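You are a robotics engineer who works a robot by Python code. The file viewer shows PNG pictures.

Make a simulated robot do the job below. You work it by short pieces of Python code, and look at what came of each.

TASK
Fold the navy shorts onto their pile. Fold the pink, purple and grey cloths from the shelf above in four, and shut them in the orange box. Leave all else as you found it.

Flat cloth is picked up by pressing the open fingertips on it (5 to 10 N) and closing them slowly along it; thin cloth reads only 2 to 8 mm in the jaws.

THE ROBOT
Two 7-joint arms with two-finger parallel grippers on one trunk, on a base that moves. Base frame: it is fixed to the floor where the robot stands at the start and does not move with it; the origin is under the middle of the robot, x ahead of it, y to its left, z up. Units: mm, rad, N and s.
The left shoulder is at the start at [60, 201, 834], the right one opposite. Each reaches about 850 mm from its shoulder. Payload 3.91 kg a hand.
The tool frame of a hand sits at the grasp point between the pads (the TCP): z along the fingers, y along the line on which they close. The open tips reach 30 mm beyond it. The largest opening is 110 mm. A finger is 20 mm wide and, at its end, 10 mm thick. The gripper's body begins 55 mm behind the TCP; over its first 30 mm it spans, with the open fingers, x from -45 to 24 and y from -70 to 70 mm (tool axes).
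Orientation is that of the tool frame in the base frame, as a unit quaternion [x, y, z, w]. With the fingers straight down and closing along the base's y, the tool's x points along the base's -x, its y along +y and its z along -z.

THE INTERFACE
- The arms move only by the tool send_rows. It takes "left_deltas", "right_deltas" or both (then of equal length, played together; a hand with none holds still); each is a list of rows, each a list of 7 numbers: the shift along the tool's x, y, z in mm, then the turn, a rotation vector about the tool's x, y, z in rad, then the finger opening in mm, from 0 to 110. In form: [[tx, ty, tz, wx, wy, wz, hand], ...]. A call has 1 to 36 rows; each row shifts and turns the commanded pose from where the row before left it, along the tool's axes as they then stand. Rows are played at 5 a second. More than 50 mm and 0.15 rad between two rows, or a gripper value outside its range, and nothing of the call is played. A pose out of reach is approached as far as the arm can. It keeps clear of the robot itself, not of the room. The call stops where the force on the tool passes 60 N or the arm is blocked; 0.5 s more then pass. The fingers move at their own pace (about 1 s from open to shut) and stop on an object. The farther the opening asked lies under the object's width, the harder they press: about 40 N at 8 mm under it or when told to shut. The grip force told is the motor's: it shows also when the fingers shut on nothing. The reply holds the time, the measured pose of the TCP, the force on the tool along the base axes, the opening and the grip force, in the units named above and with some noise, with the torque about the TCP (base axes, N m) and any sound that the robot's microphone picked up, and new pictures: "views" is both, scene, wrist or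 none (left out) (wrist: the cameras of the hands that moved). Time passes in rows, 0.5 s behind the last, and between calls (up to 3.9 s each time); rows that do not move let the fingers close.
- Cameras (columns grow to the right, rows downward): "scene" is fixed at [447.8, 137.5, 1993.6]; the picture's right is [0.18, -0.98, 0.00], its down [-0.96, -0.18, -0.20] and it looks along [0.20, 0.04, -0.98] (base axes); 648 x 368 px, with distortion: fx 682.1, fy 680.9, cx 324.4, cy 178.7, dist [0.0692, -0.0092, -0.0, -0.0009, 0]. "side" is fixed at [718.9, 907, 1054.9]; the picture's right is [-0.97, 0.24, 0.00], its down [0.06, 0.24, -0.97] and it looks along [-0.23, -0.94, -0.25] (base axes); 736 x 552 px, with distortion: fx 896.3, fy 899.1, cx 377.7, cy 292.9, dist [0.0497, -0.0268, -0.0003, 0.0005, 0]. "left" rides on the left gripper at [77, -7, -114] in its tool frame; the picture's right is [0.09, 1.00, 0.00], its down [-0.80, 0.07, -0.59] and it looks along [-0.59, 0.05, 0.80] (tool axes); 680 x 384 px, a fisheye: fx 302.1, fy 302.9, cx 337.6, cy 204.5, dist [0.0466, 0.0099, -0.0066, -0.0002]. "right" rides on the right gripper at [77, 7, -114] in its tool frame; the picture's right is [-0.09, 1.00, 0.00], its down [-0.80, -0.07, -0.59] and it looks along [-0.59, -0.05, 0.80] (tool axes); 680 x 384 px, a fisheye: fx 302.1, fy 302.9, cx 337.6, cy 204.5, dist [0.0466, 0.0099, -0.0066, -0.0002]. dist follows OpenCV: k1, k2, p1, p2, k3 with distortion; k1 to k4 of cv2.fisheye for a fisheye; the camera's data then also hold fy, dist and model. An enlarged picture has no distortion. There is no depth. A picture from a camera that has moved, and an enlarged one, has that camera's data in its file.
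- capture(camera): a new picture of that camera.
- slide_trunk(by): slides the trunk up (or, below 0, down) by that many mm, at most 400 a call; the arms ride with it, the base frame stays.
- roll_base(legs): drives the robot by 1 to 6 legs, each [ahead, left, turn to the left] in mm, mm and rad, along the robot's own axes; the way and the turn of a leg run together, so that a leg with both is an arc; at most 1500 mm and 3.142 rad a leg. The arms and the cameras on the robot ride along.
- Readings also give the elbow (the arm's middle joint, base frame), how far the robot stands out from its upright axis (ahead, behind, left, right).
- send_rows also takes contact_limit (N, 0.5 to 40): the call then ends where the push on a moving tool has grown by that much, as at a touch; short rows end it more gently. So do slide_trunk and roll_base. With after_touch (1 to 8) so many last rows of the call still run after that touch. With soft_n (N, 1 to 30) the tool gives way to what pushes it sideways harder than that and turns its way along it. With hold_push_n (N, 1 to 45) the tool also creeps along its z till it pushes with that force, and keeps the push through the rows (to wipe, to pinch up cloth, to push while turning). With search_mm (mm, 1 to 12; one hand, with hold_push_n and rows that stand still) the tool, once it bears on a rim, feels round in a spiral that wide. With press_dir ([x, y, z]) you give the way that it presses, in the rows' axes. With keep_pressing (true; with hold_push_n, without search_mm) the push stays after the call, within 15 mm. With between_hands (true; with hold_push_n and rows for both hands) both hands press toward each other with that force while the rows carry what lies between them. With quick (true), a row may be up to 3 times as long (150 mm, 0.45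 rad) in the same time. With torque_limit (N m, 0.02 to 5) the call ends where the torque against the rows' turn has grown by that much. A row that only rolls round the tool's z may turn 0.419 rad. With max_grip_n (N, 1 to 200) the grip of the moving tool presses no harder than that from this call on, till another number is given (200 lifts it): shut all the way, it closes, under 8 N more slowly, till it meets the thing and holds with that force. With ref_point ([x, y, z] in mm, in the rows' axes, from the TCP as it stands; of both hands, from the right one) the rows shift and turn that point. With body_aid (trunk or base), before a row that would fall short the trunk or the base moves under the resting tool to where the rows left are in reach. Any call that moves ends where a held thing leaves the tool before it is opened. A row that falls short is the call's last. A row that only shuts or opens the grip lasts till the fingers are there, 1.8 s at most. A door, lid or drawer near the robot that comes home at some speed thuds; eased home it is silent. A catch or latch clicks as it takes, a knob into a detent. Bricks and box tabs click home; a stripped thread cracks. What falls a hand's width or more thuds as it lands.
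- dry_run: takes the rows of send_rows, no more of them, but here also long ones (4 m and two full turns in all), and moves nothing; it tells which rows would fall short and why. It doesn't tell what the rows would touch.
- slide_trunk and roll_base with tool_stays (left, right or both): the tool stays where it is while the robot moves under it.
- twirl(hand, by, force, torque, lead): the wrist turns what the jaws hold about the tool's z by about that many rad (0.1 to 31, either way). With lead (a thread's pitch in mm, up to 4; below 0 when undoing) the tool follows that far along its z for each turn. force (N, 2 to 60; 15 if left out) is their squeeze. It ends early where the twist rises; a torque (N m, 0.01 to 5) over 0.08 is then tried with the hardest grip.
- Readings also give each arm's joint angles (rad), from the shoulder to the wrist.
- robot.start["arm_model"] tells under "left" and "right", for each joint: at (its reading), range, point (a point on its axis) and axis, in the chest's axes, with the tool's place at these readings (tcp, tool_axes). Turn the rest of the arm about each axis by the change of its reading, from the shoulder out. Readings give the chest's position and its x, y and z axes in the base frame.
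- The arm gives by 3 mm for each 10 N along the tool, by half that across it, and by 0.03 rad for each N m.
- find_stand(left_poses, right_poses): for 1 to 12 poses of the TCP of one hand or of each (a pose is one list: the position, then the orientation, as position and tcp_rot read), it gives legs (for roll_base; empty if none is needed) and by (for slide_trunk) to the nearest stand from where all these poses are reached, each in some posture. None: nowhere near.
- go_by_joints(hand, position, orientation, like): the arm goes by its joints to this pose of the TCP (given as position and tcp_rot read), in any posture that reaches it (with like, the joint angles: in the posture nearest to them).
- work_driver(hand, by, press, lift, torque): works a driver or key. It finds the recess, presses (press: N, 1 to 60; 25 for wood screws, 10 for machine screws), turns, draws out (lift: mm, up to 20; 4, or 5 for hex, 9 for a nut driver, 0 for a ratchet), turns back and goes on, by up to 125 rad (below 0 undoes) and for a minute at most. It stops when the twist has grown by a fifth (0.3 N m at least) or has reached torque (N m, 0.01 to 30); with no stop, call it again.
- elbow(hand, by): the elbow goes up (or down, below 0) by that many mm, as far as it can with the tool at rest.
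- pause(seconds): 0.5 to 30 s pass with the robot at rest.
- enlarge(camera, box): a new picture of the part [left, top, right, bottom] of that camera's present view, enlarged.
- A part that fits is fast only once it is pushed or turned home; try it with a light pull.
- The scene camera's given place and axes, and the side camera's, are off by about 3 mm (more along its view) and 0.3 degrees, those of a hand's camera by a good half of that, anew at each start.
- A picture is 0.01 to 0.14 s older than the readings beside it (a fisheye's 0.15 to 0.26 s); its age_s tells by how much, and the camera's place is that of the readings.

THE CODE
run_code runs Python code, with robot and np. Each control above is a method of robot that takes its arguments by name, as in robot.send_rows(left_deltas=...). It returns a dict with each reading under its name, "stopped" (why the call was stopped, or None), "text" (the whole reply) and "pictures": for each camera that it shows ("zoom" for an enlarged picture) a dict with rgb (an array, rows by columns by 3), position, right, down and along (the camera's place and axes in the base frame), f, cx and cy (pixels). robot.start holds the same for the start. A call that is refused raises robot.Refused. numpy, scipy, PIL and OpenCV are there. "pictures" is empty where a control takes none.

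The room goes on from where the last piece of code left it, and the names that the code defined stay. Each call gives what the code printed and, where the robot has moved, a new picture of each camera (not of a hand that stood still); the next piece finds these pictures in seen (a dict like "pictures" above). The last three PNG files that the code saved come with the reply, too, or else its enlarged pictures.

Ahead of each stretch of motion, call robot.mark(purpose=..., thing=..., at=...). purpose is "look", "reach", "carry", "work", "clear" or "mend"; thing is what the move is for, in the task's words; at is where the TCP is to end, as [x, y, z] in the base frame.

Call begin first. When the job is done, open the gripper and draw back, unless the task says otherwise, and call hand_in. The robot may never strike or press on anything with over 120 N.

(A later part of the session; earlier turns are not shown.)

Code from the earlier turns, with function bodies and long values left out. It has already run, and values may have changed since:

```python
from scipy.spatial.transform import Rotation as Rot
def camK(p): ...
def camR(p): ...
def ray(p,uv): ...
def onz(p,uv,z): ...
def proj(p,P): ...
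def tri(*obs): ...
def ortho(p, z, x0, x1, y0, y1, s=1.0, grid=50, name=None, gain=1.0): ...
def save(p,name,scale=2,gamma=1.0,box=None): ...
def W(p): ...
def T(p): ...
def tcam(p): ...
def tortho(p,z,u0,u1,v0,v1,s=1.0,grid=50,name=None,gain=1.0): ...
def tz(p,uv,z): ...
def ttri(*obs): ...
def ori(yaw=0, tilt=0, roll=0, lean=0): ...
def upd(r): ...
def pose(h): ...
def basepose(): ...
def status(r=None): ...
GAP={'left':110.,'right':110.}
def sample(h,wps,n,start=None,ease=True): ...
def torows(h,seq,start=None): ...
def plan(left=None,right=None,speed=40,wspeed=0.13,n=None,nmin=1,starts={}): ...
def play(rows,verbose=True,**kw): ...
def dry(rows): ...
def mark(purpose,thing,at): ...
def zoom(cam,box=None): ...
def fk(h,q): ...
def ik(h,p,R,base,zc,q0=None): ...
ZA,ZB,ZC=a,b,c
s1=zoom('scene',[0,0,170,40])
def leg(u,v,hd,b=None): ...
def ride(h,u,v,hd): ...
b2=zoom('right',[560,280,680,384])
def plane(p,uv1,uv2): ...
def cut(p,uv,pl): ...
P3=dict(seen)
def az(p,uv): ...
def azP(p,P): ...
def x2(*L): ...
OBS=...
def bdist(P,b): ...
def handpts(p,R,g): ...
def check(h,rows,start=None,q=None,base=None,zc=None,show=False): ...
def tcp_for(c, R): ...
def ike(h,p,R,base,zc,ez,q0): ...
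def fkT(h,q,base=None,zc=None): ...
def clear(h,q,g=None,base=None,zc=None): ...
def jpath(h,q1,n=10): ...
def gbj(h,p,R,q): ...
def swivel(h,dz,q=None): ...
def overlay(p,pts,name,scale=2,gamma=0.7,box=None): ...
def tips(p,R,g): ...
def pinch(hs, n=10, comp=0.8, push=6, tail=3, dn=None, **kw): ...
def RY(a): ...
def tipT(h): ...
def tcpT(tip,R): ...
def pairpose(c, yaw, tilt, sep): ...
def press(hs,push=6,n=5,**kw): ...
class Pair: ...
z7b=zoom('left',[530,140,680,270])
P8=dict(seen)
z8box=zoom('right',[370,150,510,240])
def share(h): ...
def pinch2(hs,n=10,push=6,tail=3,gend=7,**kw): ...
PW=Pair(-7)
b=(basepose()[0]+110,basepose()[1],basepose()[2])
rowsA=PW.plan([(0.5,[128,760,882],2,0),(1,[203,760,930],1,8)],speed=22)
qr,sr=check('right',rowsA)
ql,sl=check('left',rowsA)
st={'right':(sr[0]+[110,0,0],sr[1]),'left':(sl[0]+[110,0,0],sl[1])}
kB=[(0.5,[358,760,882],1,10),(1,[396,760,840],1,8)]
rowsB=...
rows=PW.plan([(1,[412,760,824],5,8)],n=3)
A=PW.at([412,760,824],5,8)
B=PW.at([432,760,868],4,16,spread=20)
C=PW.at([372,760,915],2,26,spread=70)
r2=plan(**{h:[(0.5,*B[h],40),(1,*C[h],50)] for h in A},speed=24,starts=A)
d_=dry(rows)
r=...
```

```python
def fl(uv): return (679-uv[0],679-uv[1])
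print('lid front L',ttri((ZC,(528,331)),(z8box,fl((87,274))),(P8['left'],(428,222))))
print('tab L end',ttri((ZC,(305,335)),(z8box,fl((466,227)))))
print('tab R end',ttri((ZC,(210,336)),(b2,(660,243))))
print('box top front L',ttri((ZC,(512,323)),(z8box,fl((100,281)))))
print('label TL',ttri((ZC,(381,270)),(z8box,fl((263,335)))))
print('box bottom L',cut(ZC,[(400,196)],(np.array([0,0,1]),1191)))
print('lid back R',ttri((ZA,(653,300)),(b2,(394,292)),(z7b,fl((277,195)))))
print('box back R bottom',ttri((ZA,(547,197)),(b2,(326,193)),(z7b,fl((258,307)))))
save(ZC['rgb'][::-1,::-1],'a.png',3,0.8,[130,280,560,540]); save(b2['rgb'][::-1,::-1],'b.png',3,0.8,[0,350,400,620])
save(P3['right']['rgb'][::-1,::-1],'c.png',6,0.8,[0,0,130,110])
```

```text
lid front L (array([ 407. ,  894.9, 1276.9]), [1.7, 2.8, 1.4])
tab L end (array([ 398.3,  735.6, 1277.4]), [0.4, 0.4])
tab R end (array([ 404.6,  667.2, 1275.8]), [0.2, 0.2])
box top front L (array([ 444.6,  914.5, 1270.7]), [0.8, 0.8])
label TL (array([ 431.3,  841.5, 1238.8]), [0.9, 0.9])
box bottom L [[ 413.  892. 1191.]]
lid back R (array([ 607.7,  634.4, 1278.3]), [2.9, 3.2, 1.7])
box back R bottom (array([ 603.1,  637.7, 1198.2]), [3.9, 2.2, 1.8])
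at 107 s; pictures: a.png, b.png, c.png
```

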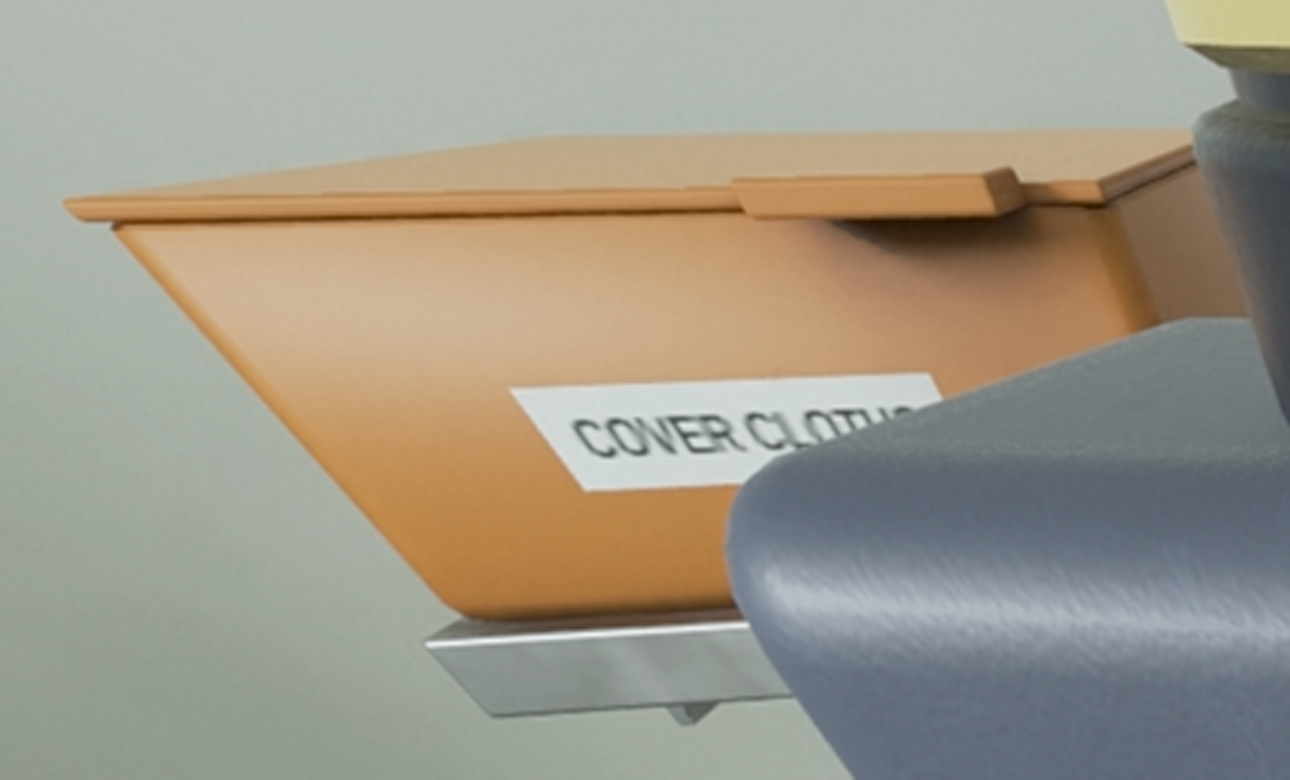

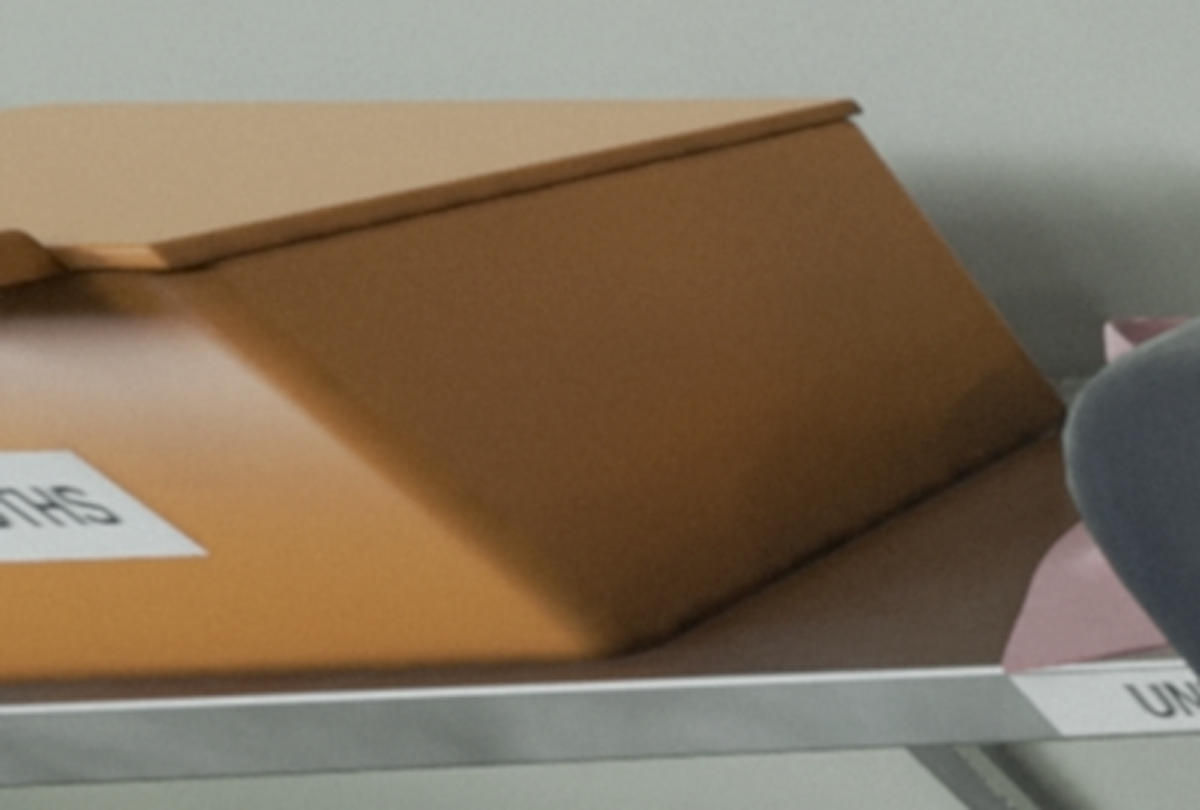

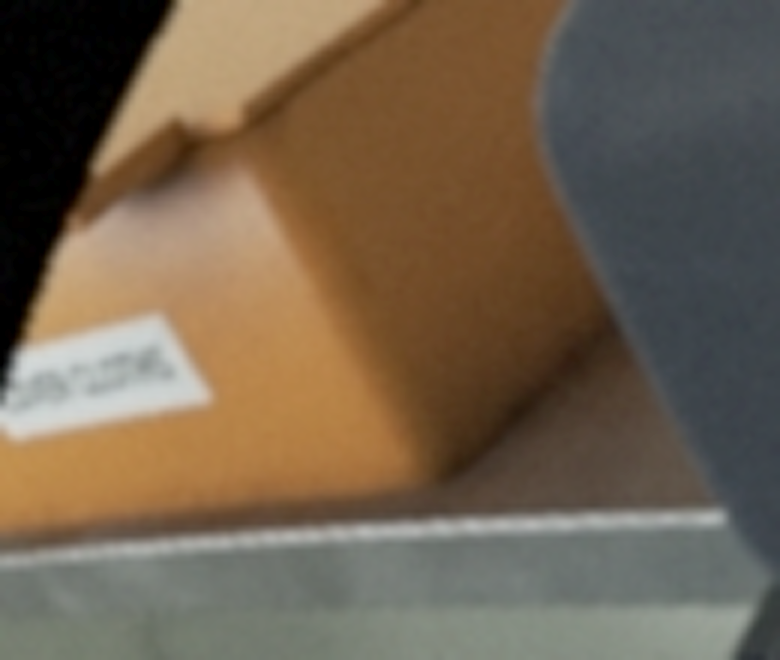

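```python
RH=ori(0,35)
rows=plan(left=[(0.3,[255,840,1010],ori(-55,35),50),(0.65,[245,820,1230],ori(-15,38),50),(1,[290,805,1370],RH,50)],
          right=[(0.3,[255,650,1010],ori(50,35),50),(0.65,[245,610,1230],ori(12,38),50),(1,[290,590,1370],RH,50)],speed=45,wspeed=0.14)
check('right',rows);check('left',rows);d_=dry(rows)
if 'every row' in d_['text']:
    mark('reach','pink cloth',[390,540,1230])
    r=play(rows)
    P10={k:robot.capture(camera=k)['pictures'][k] for k in('left','right','scene')}
    zbL=zoom('left',[200,40,500,250]); zbR=zoom('right',[330,40,640,250])
    save(zbL['rgb'][::-1,::-1],'a.png',1.3,0.8); save(zbR['rgb'][::-1,::-1],'b.png',1.3,0.8)
    sc=zoom('scene',[0,40,330,260]); tortho(sc,795,150,560,480,920,2,name='c.png',gain=1.6)
```

```text
right ik err 0.0 joint margin 0.22 {} elbow [  49.  356. 1372.] q [-0.09  0.65  1.31  1.07 -1.36  1.78  0.87]
left ik err 0.0 joint margin 0.4 {} elbow [-124.  843. 1449.] q [ 1.85 -0.33  1.98  1.2  -0.12  1.25  0.13]
23 rows: every row is in reach
stopped: None | ["left joints allow a turn about the tool's z of: [3.316, -3.491]", "right joints allow a turn about the tool's z of: [2.094, -3.84]"]
left p [ 287.2  804.9 1370.8] z [ 0.58 -0.   -0.81] y [ 0.  1. -0.] F [-0.1  0.1  0. ] gap 50.3 grip 0.0 elbow [-128.  859. 1449.] q [ 1.82 -0.28  2.01  1.23 -0.2   1.25  0.18]
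right p [ 287.5  588.7 1369.3] z [ 0.58  0.   -0.82] y [-0.  1. -0.] F [-0.5  0.  -0.3] gap 49.0 grip 0.1 elbow [  45.  352. 1375.] q [-0.08  0.63  1.3   1.1  -1.34  1.77  0.88]
base [-2.13586e+02  6.33063e+02  1.00000e-03] trunk [-557.0, 33.0] out [520.0, 290.0, 290.0, 350.0] t 112.9
at 113 s; pictures: scene, right, left, side, a.png, b.png, c.png
```

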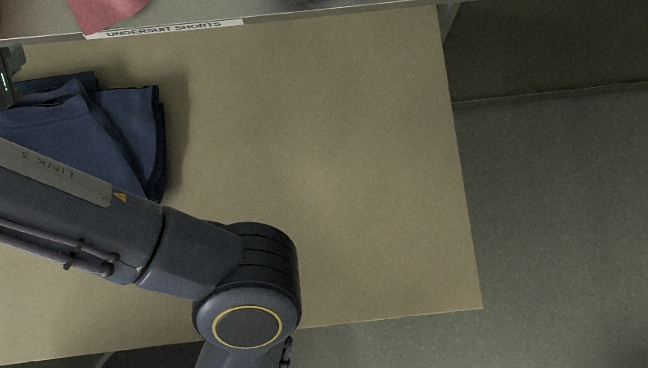

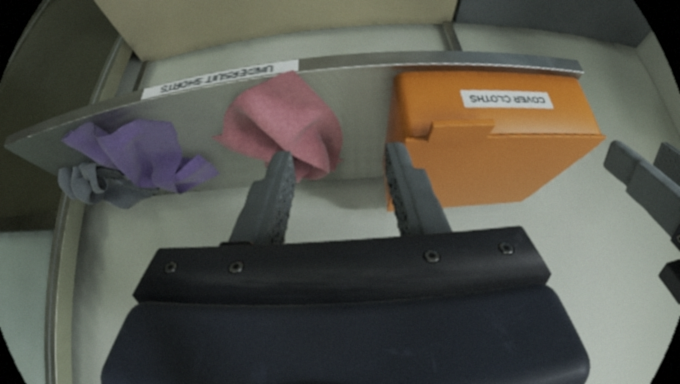

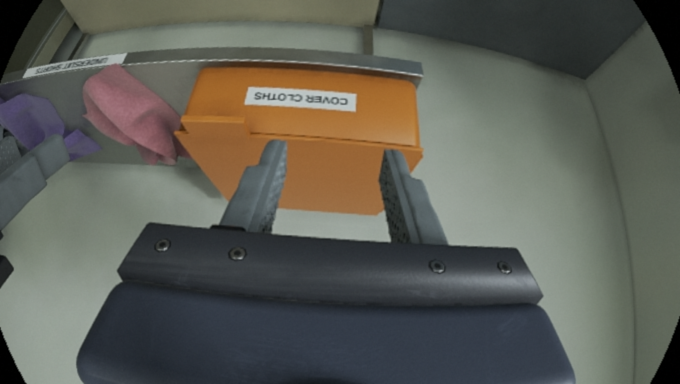

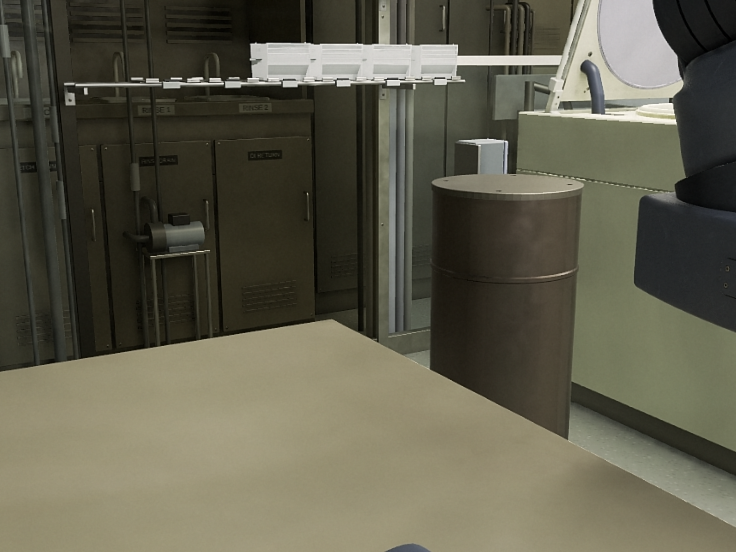

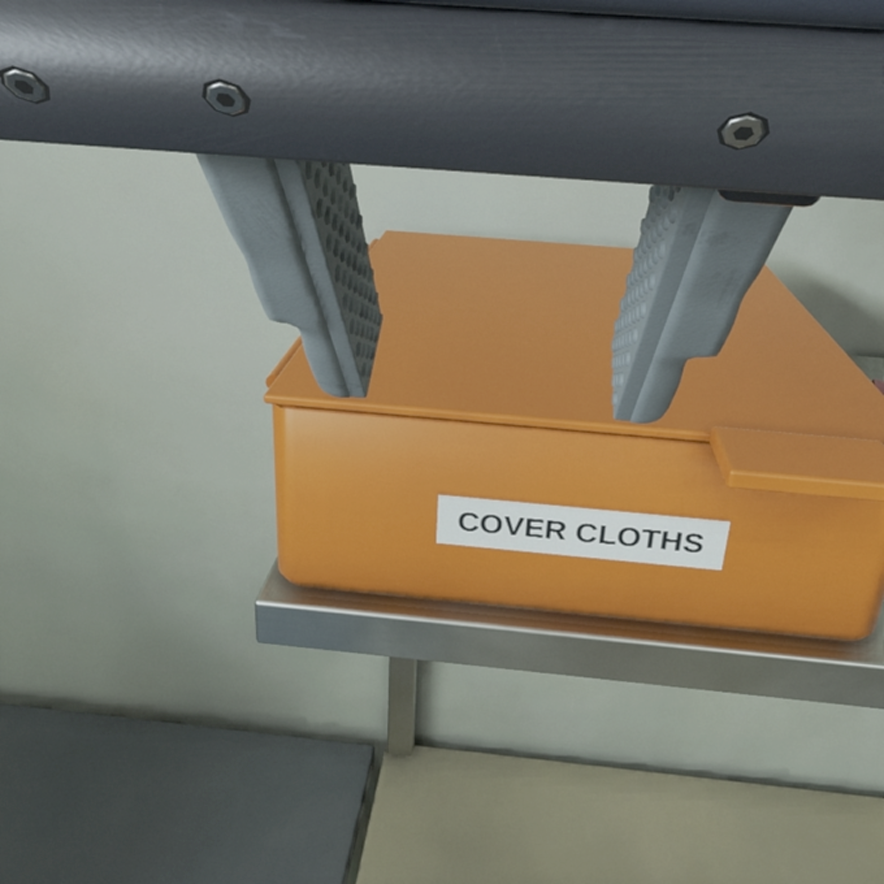

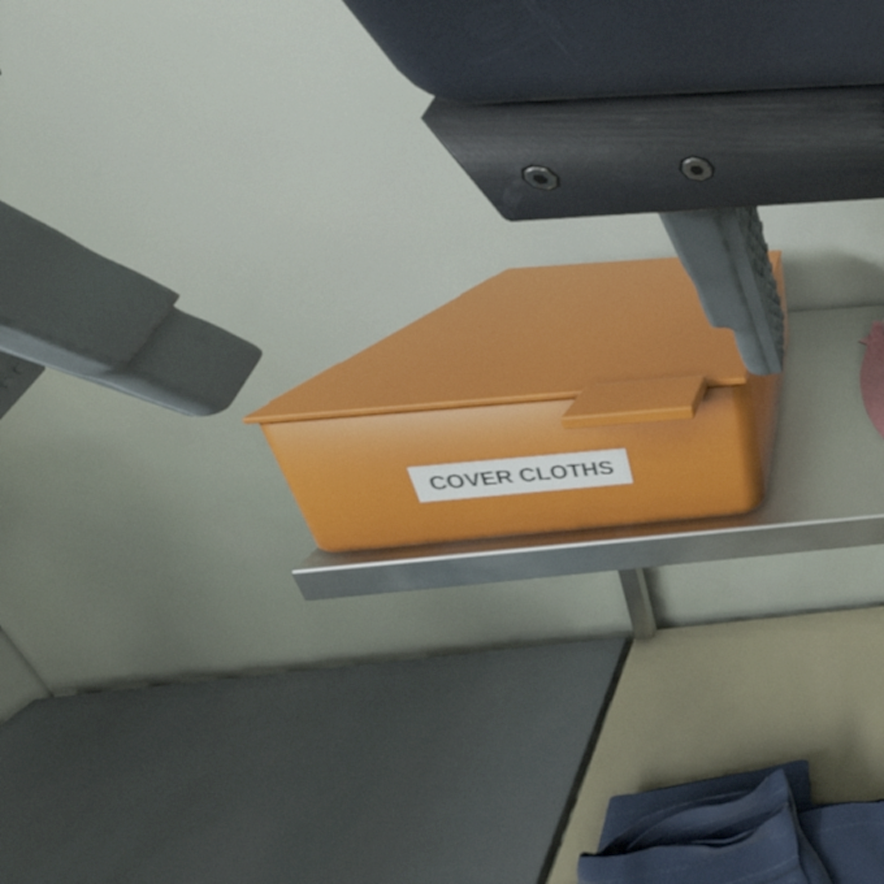

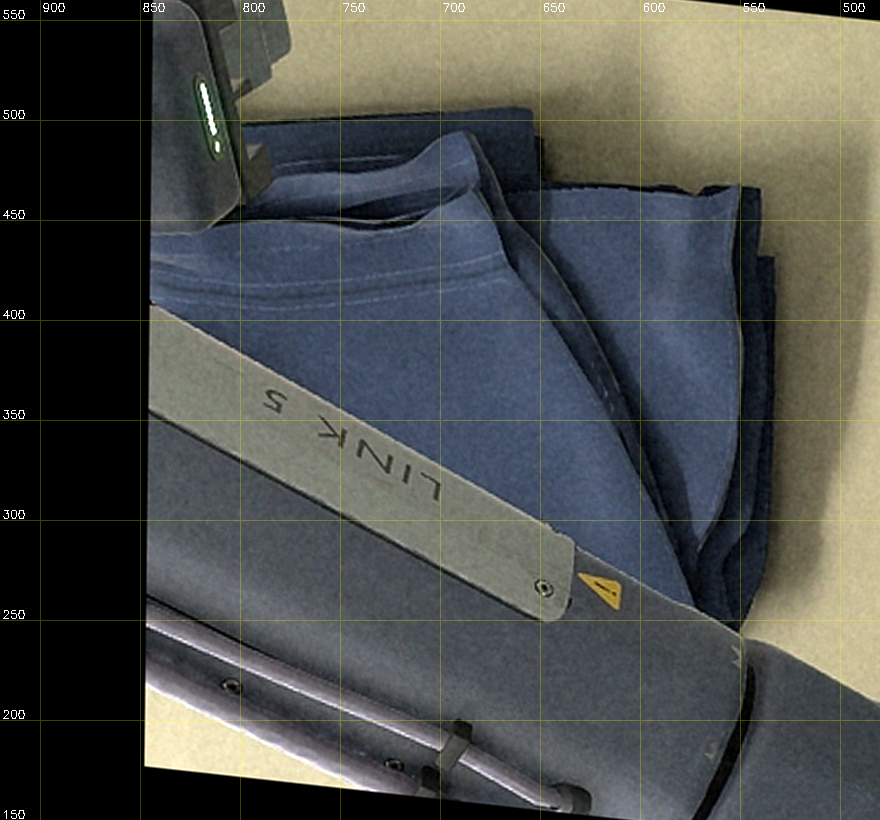

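```python
def f13(uv): return (679.5-(uv[0]+0.5)/1.3,679.5-(uv[1]+0.5)/1.3)
for n,a_,b_ in [('lid FL',(265,399),(246,419)),('lid BL',(385,232),(508,269)),('tab FL top',(729,473),(563,418)),('tab root L',(712,428),(583,392)),('label TL',(438,495),(408,466)),('label BR',(723,570),(633,483)),('shelf FL',(256,601),(293,572))]:
    print(n,ttri((zbL,f13(a_)),(zbR,f13(b_))))
print('tab FR',tz(zbR,[f13((693,406)),f13((705,377)),f13((745,381)),f13((781,252))],1279))
print('hinge',tz(zbL,[f13((268,384)),f13((372,241))],1275))
zp1=zoom('right',[205,60,355,195]); zp2=zoom('left',[70,55,190,175]); zq=zoom('right',[45,100,225,220])
save(zp1['rgb'][::-1,::-1],'a.png',1.2,0.8); save(zp2['rgb'][::-1,::-1],'b.png',1.2,0.8); save(zq['rgb'][::-1,::-1],'c.png',1.2,0.8)
```

```text
lid FL (array([ 401.6,  891.4, 1278.1]), [0.9, 0.9])
lid BL (array([ 624.1,  890.4, 1279.6]), [0.9, 0.9])
tab FL top (array([ 373.9,  726.8, 1281.3]), [1.1, 1.1])
tab root L (array([ 397. ,  727.5, 1282.4]), [0.5, 0.5])
label TL (array([ 400. ,  824.8, 1244.2]), [1.2, 1.2])
label BR (array([ 397.8,  714.7, 1223.5]), [1.0, 1.0])
shelf FL (array([ 394.6,  896.2, 1189.4]), [0.5, 0.5])
tab FR [[ 380.8  670.6 1279. ]
 [ 407.4  670.9 1279. ]
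 [ 400.1  649.2 1279. ]
 [ 624.6  650.2 1279. ]]
hinge [[ 416.7  895.9 1275. ]
 [ 614.1  896.9 1275. ]]
at 113 s; pictures: a.png, b.png, c.png
```

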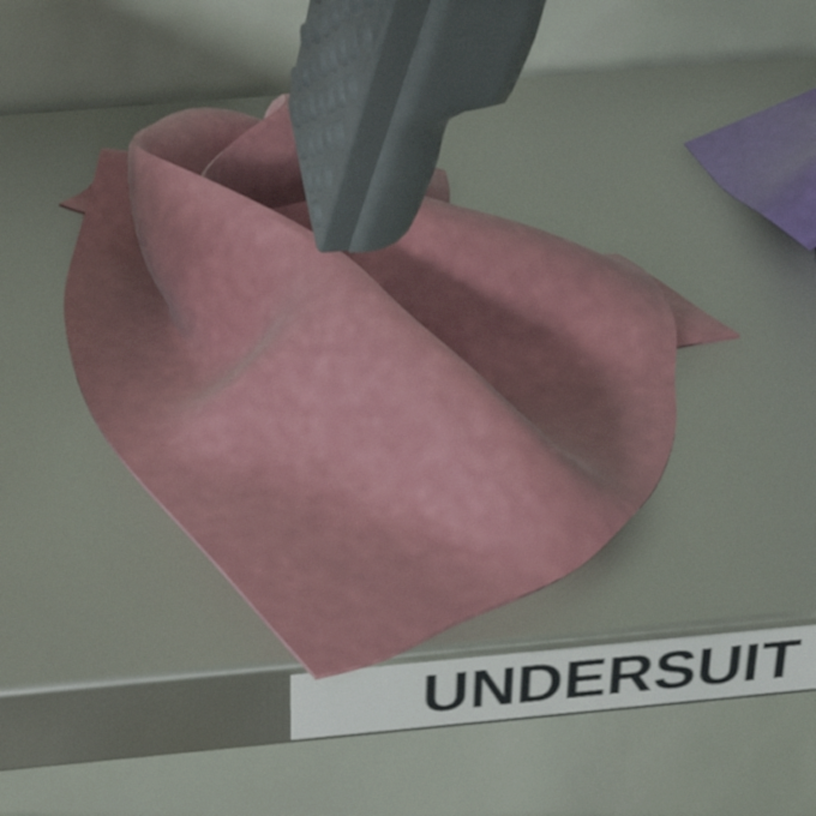

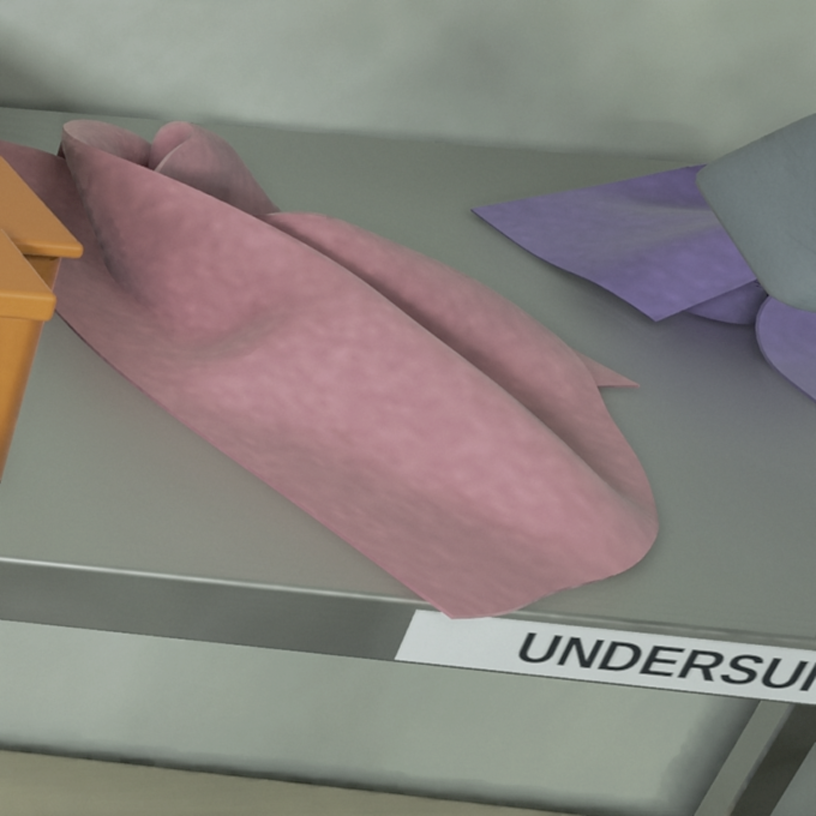

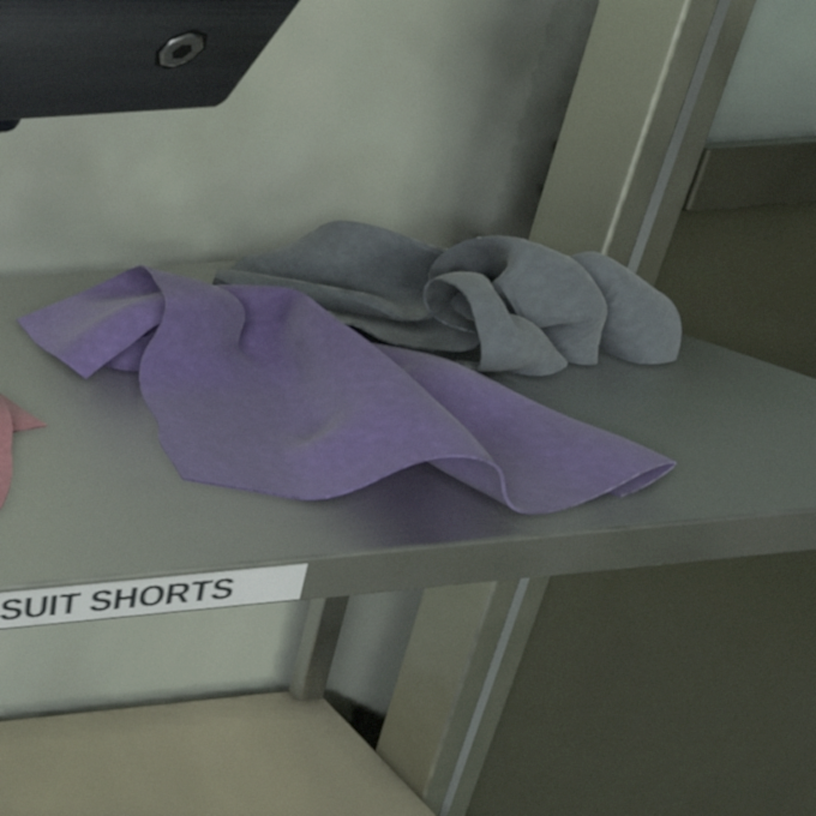

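```python
HINGE=np.array([0,896.,1275.]); RT0=ori(0,90,90); TAB=np.array([363.,699,1279])
def lidpose(a,du=0,dr=0):
    Q=Rot.from_euler('x',-a,degrees=True); return HINGE+Q.apply(TAB+[du,-dr,0]-HINGE),Q*RT0
del OBS['box']; OBS['box']=([399,650,1190],[625,893,1280])
rows=plan(left=[(0.6,[285,730,1300],ori(0,72,55),30),(1,TAB+[-42,0,0],RT0,20)],right=[(1,[300,470,1385],ori(0,30),50)],speed=30,wspeed=0.14)
ql,sl=check('left',rows);check('right',rows);d_=dry(rows)
GAPs=dict(GAP); GAP['left']=14
arc={'left':torows('left',[(*lidpose(0),14)]+[(*lidpose(a),14) for a in np.arange(7,120,7)],start=sl)}
check('left',arc,start=sl,q=ql,show=False); GAP.update(GAPs)
if 'every row' in d_['text']:
    mark('reach','orange box',TAB)
    r=play(rows)
    P11={k:robot.capture(camera=k)['pictures'][k] for k in('left','right')}
    tabpoly=[[376,670,1279],[376,727,1279],[402,727,1279],[402,670,1279]]
    overlay(P11['left'],[tabpoly]+tips(*pose('left'),20)+tips(TAB,RT0,14),'a.png',3,0.8,[180,20,520,260])
```

```text
left ik err 0.0 joint margin 0.39 {'shelf': (78, 15), 'box': (48, 15)} elbow [-139.  768. 1444.] q [ 1.66 -0.55  2.01  2.02 -2.47  0.61  1.17]
right ik err 0.0 joint margin 0.19 {} elbow [  19.  300. 1371.] q [ 0.2   0.55  1.39  0.99 -1.23  1.82  0.6 ]
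16 rows: every row is in reach
left ik err 0.1 joint margin 0.05 {'shelf': (72, 0), 'box': (6, 0)} elbow [-149.  942. 1433.] q [ 2.2  -0.03  2.05  1.46  1.02  0.17 -0.84]
stopped: None | ["left joints allow a turn about the tool's z of: [1.047, -2.094]", "right joints allow a turn about the tool's z of: [2.443, -3.665]"]
left p [ 320.4  698.4 1278. ] z [ 1. -0. -0.] y [ 0.   -0.01  1.  ] F [-0.2  0.2  0.1] gap 20.1 grip 0.0 elbow [-140.  774. 1445.] q [ 1.64 -0.53  2.    2.04 -2.45  0.62  1.14]
right p [ 298.9  471.4 1383.7] z [ 0.51  0.   -0.86] y [0.   1.   0.01] F [-0.5 -0.2 -0.1] gap 49.0 grip 0.1 elbow [  11.  298. 1377.] q [ 0.21  0.52  1.35  1.02 -1.18  1.78  0.61]
base [-2.13586e+02  6.33063e+02  1.00000e-03] trunk [-557.0, 33.0] out [560.0, 290.0, 290.0, 410.0] t 117.3
at 117 s; pictures: scene, right, left, side, a.png
```

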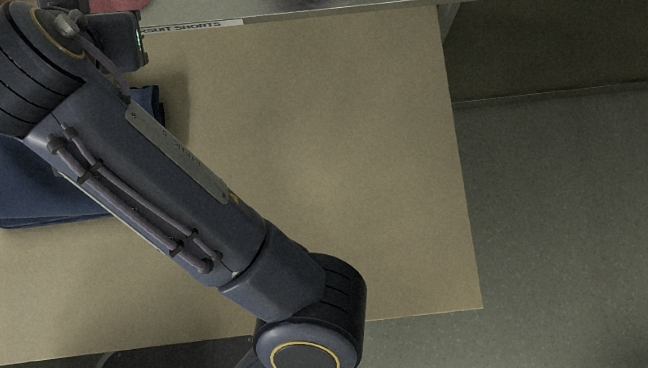

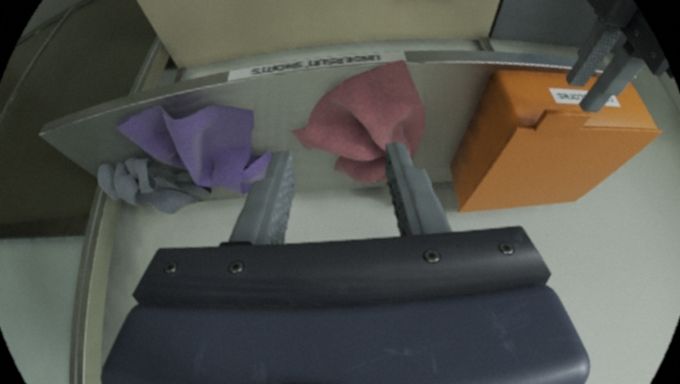

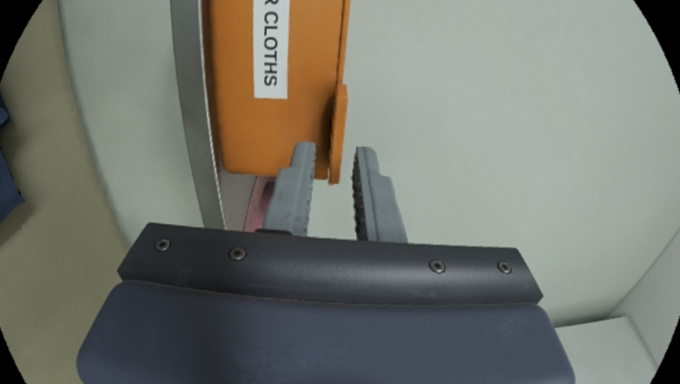

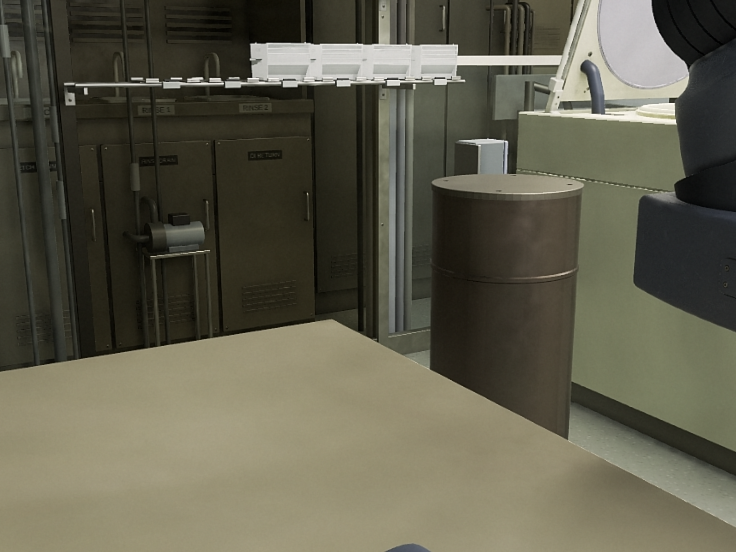

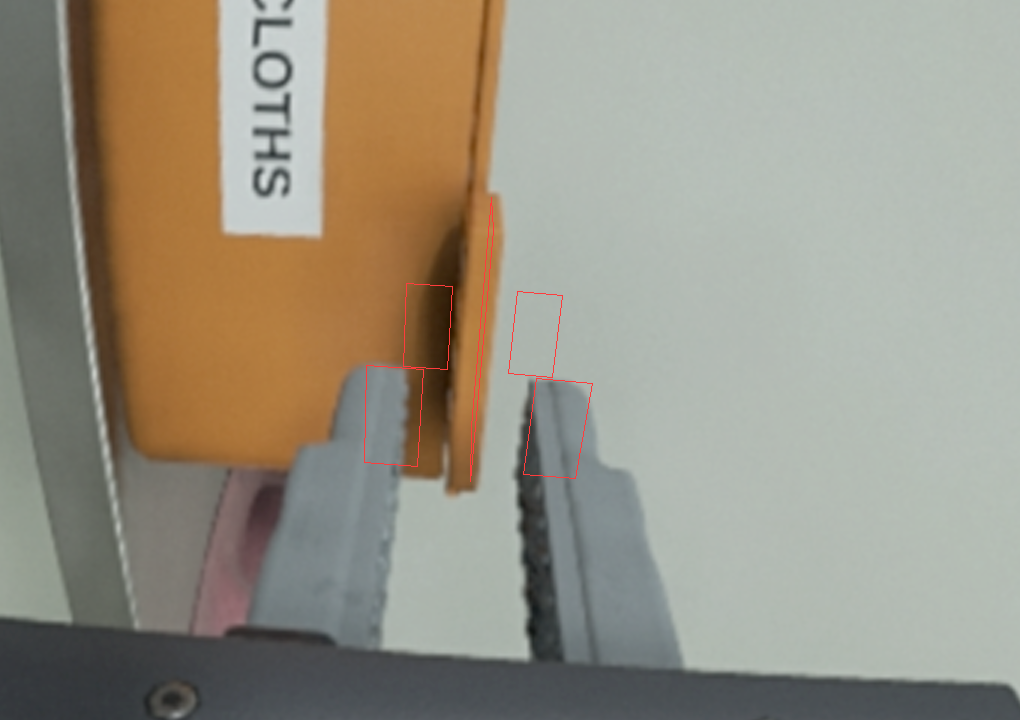

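```python
seq=[(TAB+[-28,0,0],RT0,16),(TAB+[-13,0,0],RT0,16),(TAB+[-1,0,0],RT0,16)]+[(*lidpose(a,-1),16) for a in (1.5,4,8,14)]
full=seq+[(*lidpose(a,-1),16) for a in np.arange(21,120,7)]
d_=dry({'left':torows('left',full)})
mark('work','orange box',lidpose(110)[0])
r=play({'left':torows('left',seq)},contact_limit=7)
```

```text
22 rows: every row is in reach
stopped: None | ["left joints allow a turn about the tool's z of: [4.887, -2.094]"]
left p [ 362.1  706.3 1326.6] z [ 1. -0. -0.] y [0.   0.24 0.97] F [-0.5  0.6 -1.6] gap 16.3 grip 0.7 elbow [-123.  786. 1446.] q [ 1.75 -0.5   2.05  1.84 -2.39  0.47  1.23]
right p [ 298.9  471.5 1384.3] z [ 0.5   0.01 -0.87] y [0.   1.   0.01] F [-0.4  0.  -0.3] gap 49.0 grip 0.0 elbow [  12.  299. 1377.] q [ 0.2   0.52  1.35  1.   -1.18  1.8   0.61]
base [-2.13586e+02  6.33063e+02  1.00000e-03] trunk [-557.0, 33.0] out [600.0, 290.0, 290.0, 410.0] t 121.3
at 121 s; pictures: scene, left, side
```

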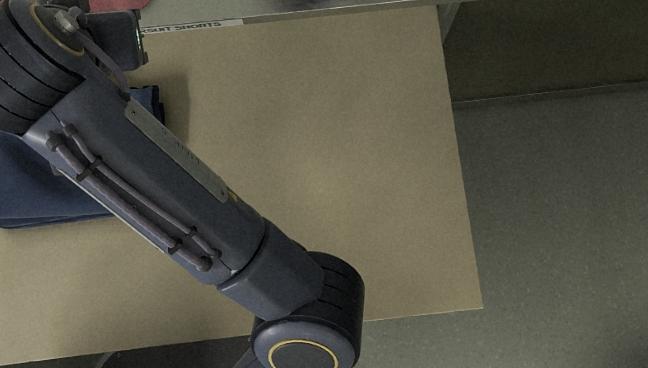

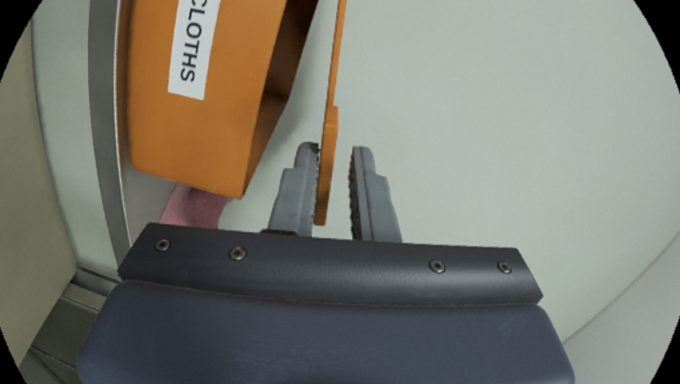

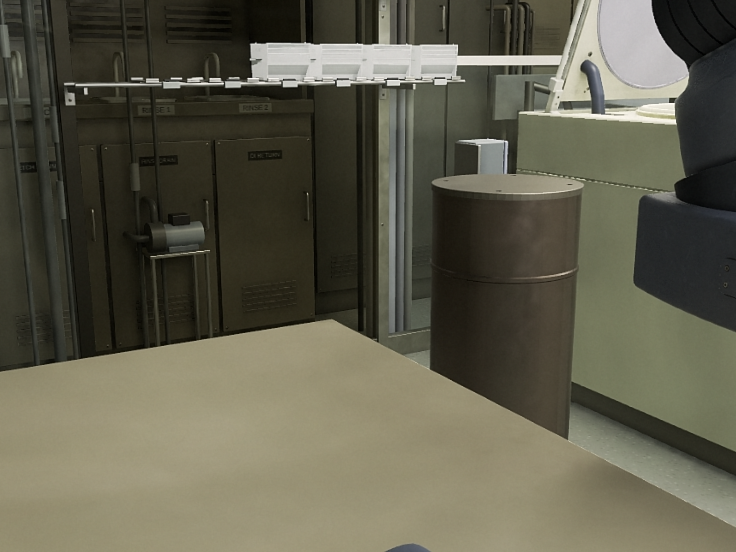

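```python
seq=[(*lidpose(a,-1),16) for a in list(np.arange(20,90,7.5))+[91,95]]
rows={'left':torows('left',seq)}; d_=dry(rows)
r=play(rows)
save(zoom('left',[200,0,480,240]),'a.png',1,0.8)
```

```text
12 rows: every row is in reach
stopped: None | ["left joints allow a turn about the tool's z of: [4.014, -2.094]"]
left p [ 360.5  918.4 1469.8] z [1.   0.01 0.  ] y [-0.    1.   -0.09] F [-0.1  0.   0.1] gap 16.3 grip 0.0 elbow [-152.  964. 1425.] q [ 1.61  0.04  1.81  1.5  -1.24  0.21  0.93]
right p [ 299.   472.  1384.2] z [ 0.5   0.   -0.87] y [0.   1.   0.01] F [-0.5 -0.  -0.1] gap 49.0 grip 0.1 elbow [  12.  299. 1376.] q [ 0.2   0.52  1.35  1.   -1.18  1.8   0.61]
base [-2.13586e+02  6.33063e+02  1.00000e-03] trunk [-557.0, 33.0] out [600.0, 290.0, 400.0, 410.0] t 124.4
at 124 s; pictures: scene, left, side, a.png
```

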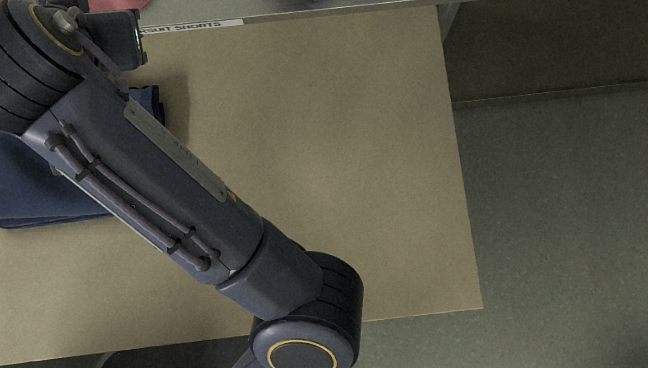

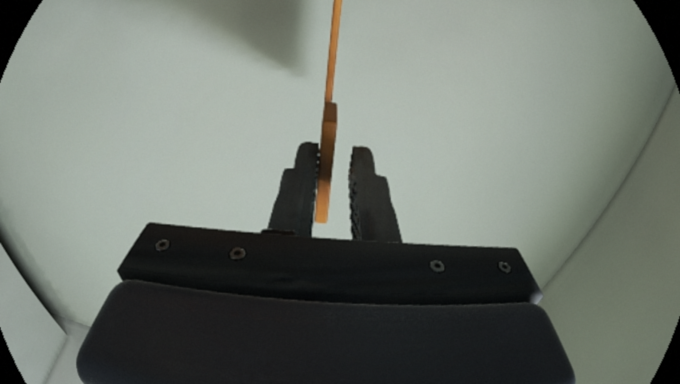

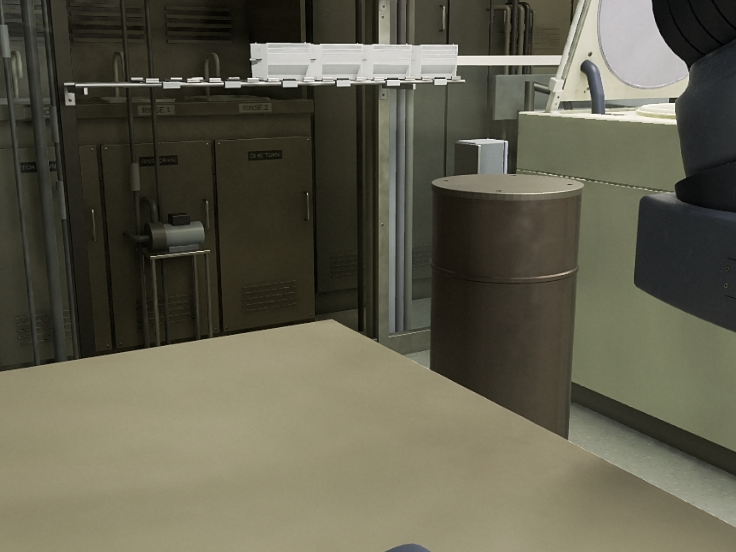

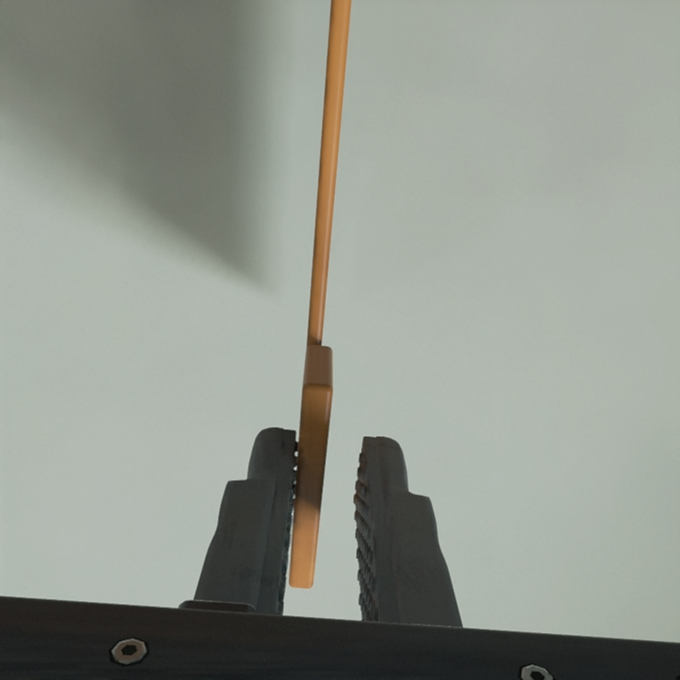

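```python
seq=[(*lidpose(a,-1),16) for a in np.arange(97,111.1,2)]
r=play({'left':torows('left',seq)},contact_limit=1.5)
p,_=pose('left'); print('angle',np.degrees(np.arctan2(p[2]-HINGE[2],-(p[1]-HINGE[1])))-1.2)
save(zoom('left',[200,0,480,240]),'a.png',1,0.8); save(zoom('right',[440,40,680,240])['rgb'][::-1,::-1],'b.png',1,0.8)
```

```text
stopped: stopped in row 4 (left hand): the force on the tool changed by as much as was asked; the commanded pose now lies on the row's line, as far along as the tool got | ["left joints allow a turn about the tool's z of: [4.014, -2.443]", "stopped in row 4 (left hand): the force on the tool changed by as much as was asked; the commanded pose now lies on the row's line, as far along as the tool got"]
left p [ 362.3  937.4 1467.3] z [ 1. -0. -0.] y [ 0.    0.98 -0.18] F [-0.2 -0.1 -0.3] gap 16.3 grip 0.3 elbow [-152.  969. 1422.] q [ 1.59  0.06  1.75  1.48 -1.01  0.18  0.78]
right p [ 298.9  472.3 1384.3] z [ 0.5   0.   -0.87] y [0.   1.   0.01] F [-0.5 -0.  -0.1] gap 49.0 grip 0.0 elbow [  12.  299. 1377.] q [ 0.2   0.52  1.35  1.   -1.18  1.8   0.61]
base [-2.13586e+02  6.33063e+02  1.00000e-03] trunk [-557.0, 33.0] out [600.0, 290.0, 400.0, 410.0] t 126.0
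angle 100.94284121655677
at 126 s; pictures: scene, left, side, a.png, b.png
```

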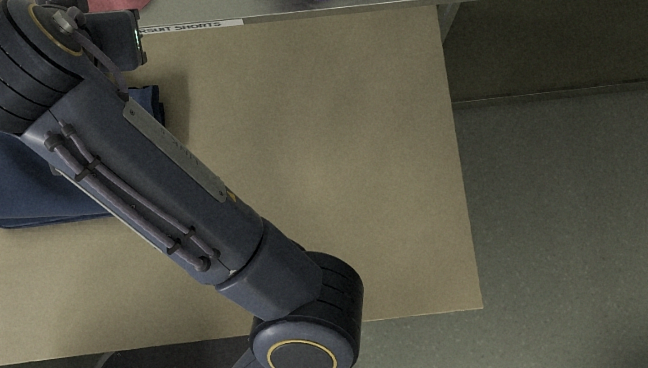

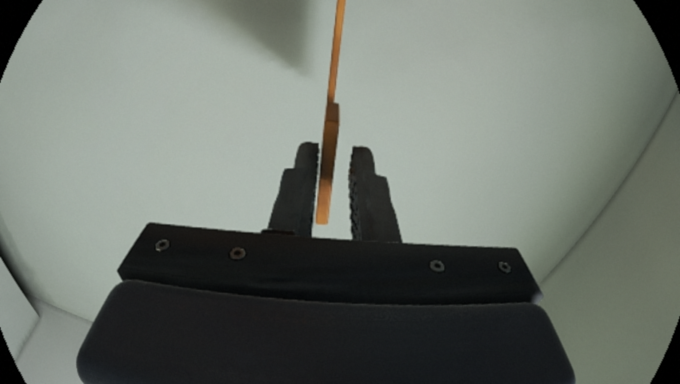

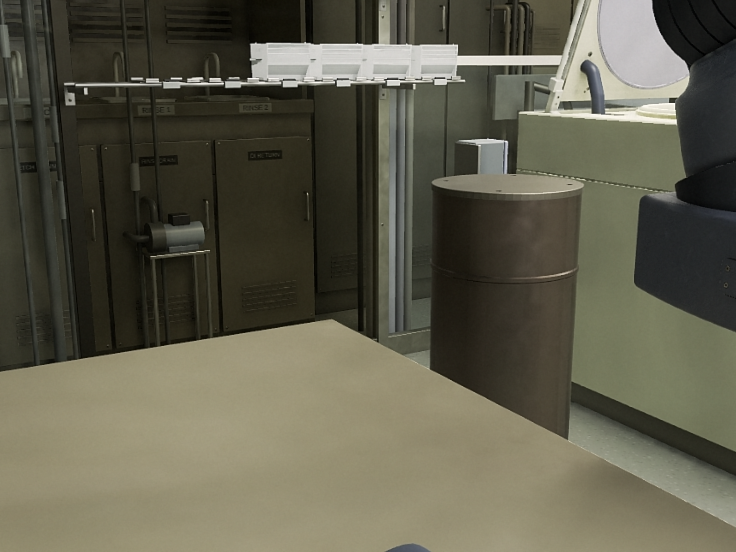

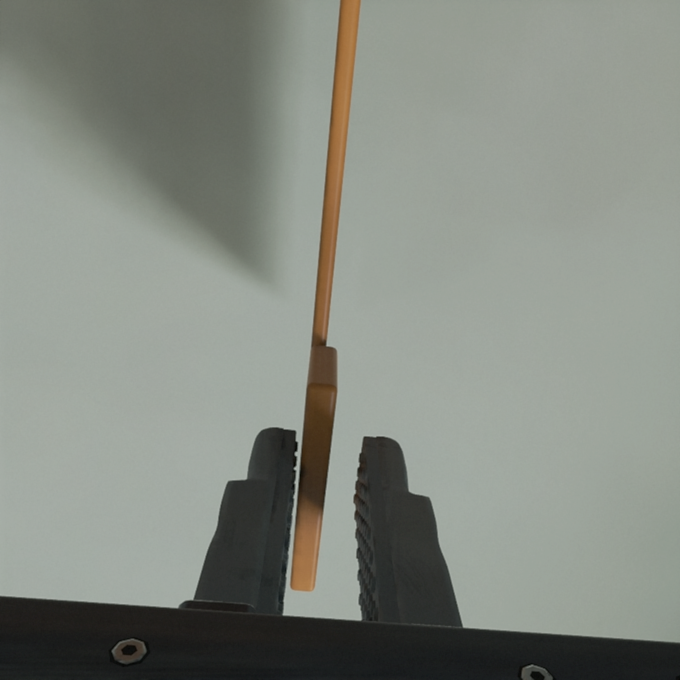

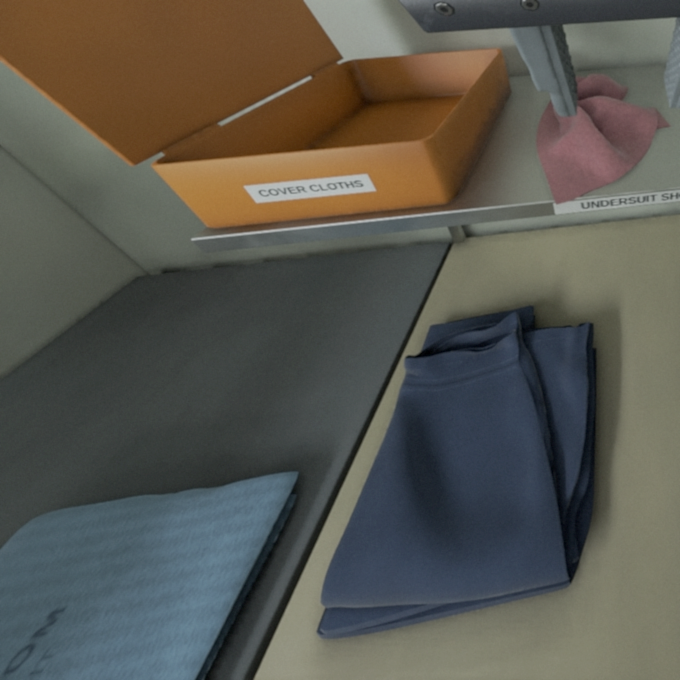

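```python
zp3=zoom('right',[285,50,440,195]); zq3=zoom('right',[90,90,285,225])
save(zp3['rgb'][::-1,::-1],'a.png',1.2,0.8); save(zq3['rgb'][::-1,::-1],'b.png',1.4,0.8)
def f12(uv): return (679.5-(uv[0]+0.5)/1.2,679.5-(uv[1]+0.5)/1.2)
print('C1',ttri((zp1,f12((316,679))),(zp2,f12((452,619))),(s1,(321,189))))
print('C2',ttri((zp1,f12((739,336))),(zp2,f12((641,385)))))
print('back left',tz(zp1,[f12((60,206)),f12((101,152))],1192))
tortho(zp3,1195,370,700,380,660,2.6,name='c.png',gain=1.3)
```

```text
C1 (array([ 390. ,  542.4, 1188.8]), [3.4, 2.3, 1.7])
C2 (array([ 484. ,  410.6, 1198.5]), [1.8, 1.8])
back left [[ 607.4  586.1 1192. ]
 [ 648.6  568.9 1192. ]]
at 126 s; pictures: a.png, b.png, c.png
```

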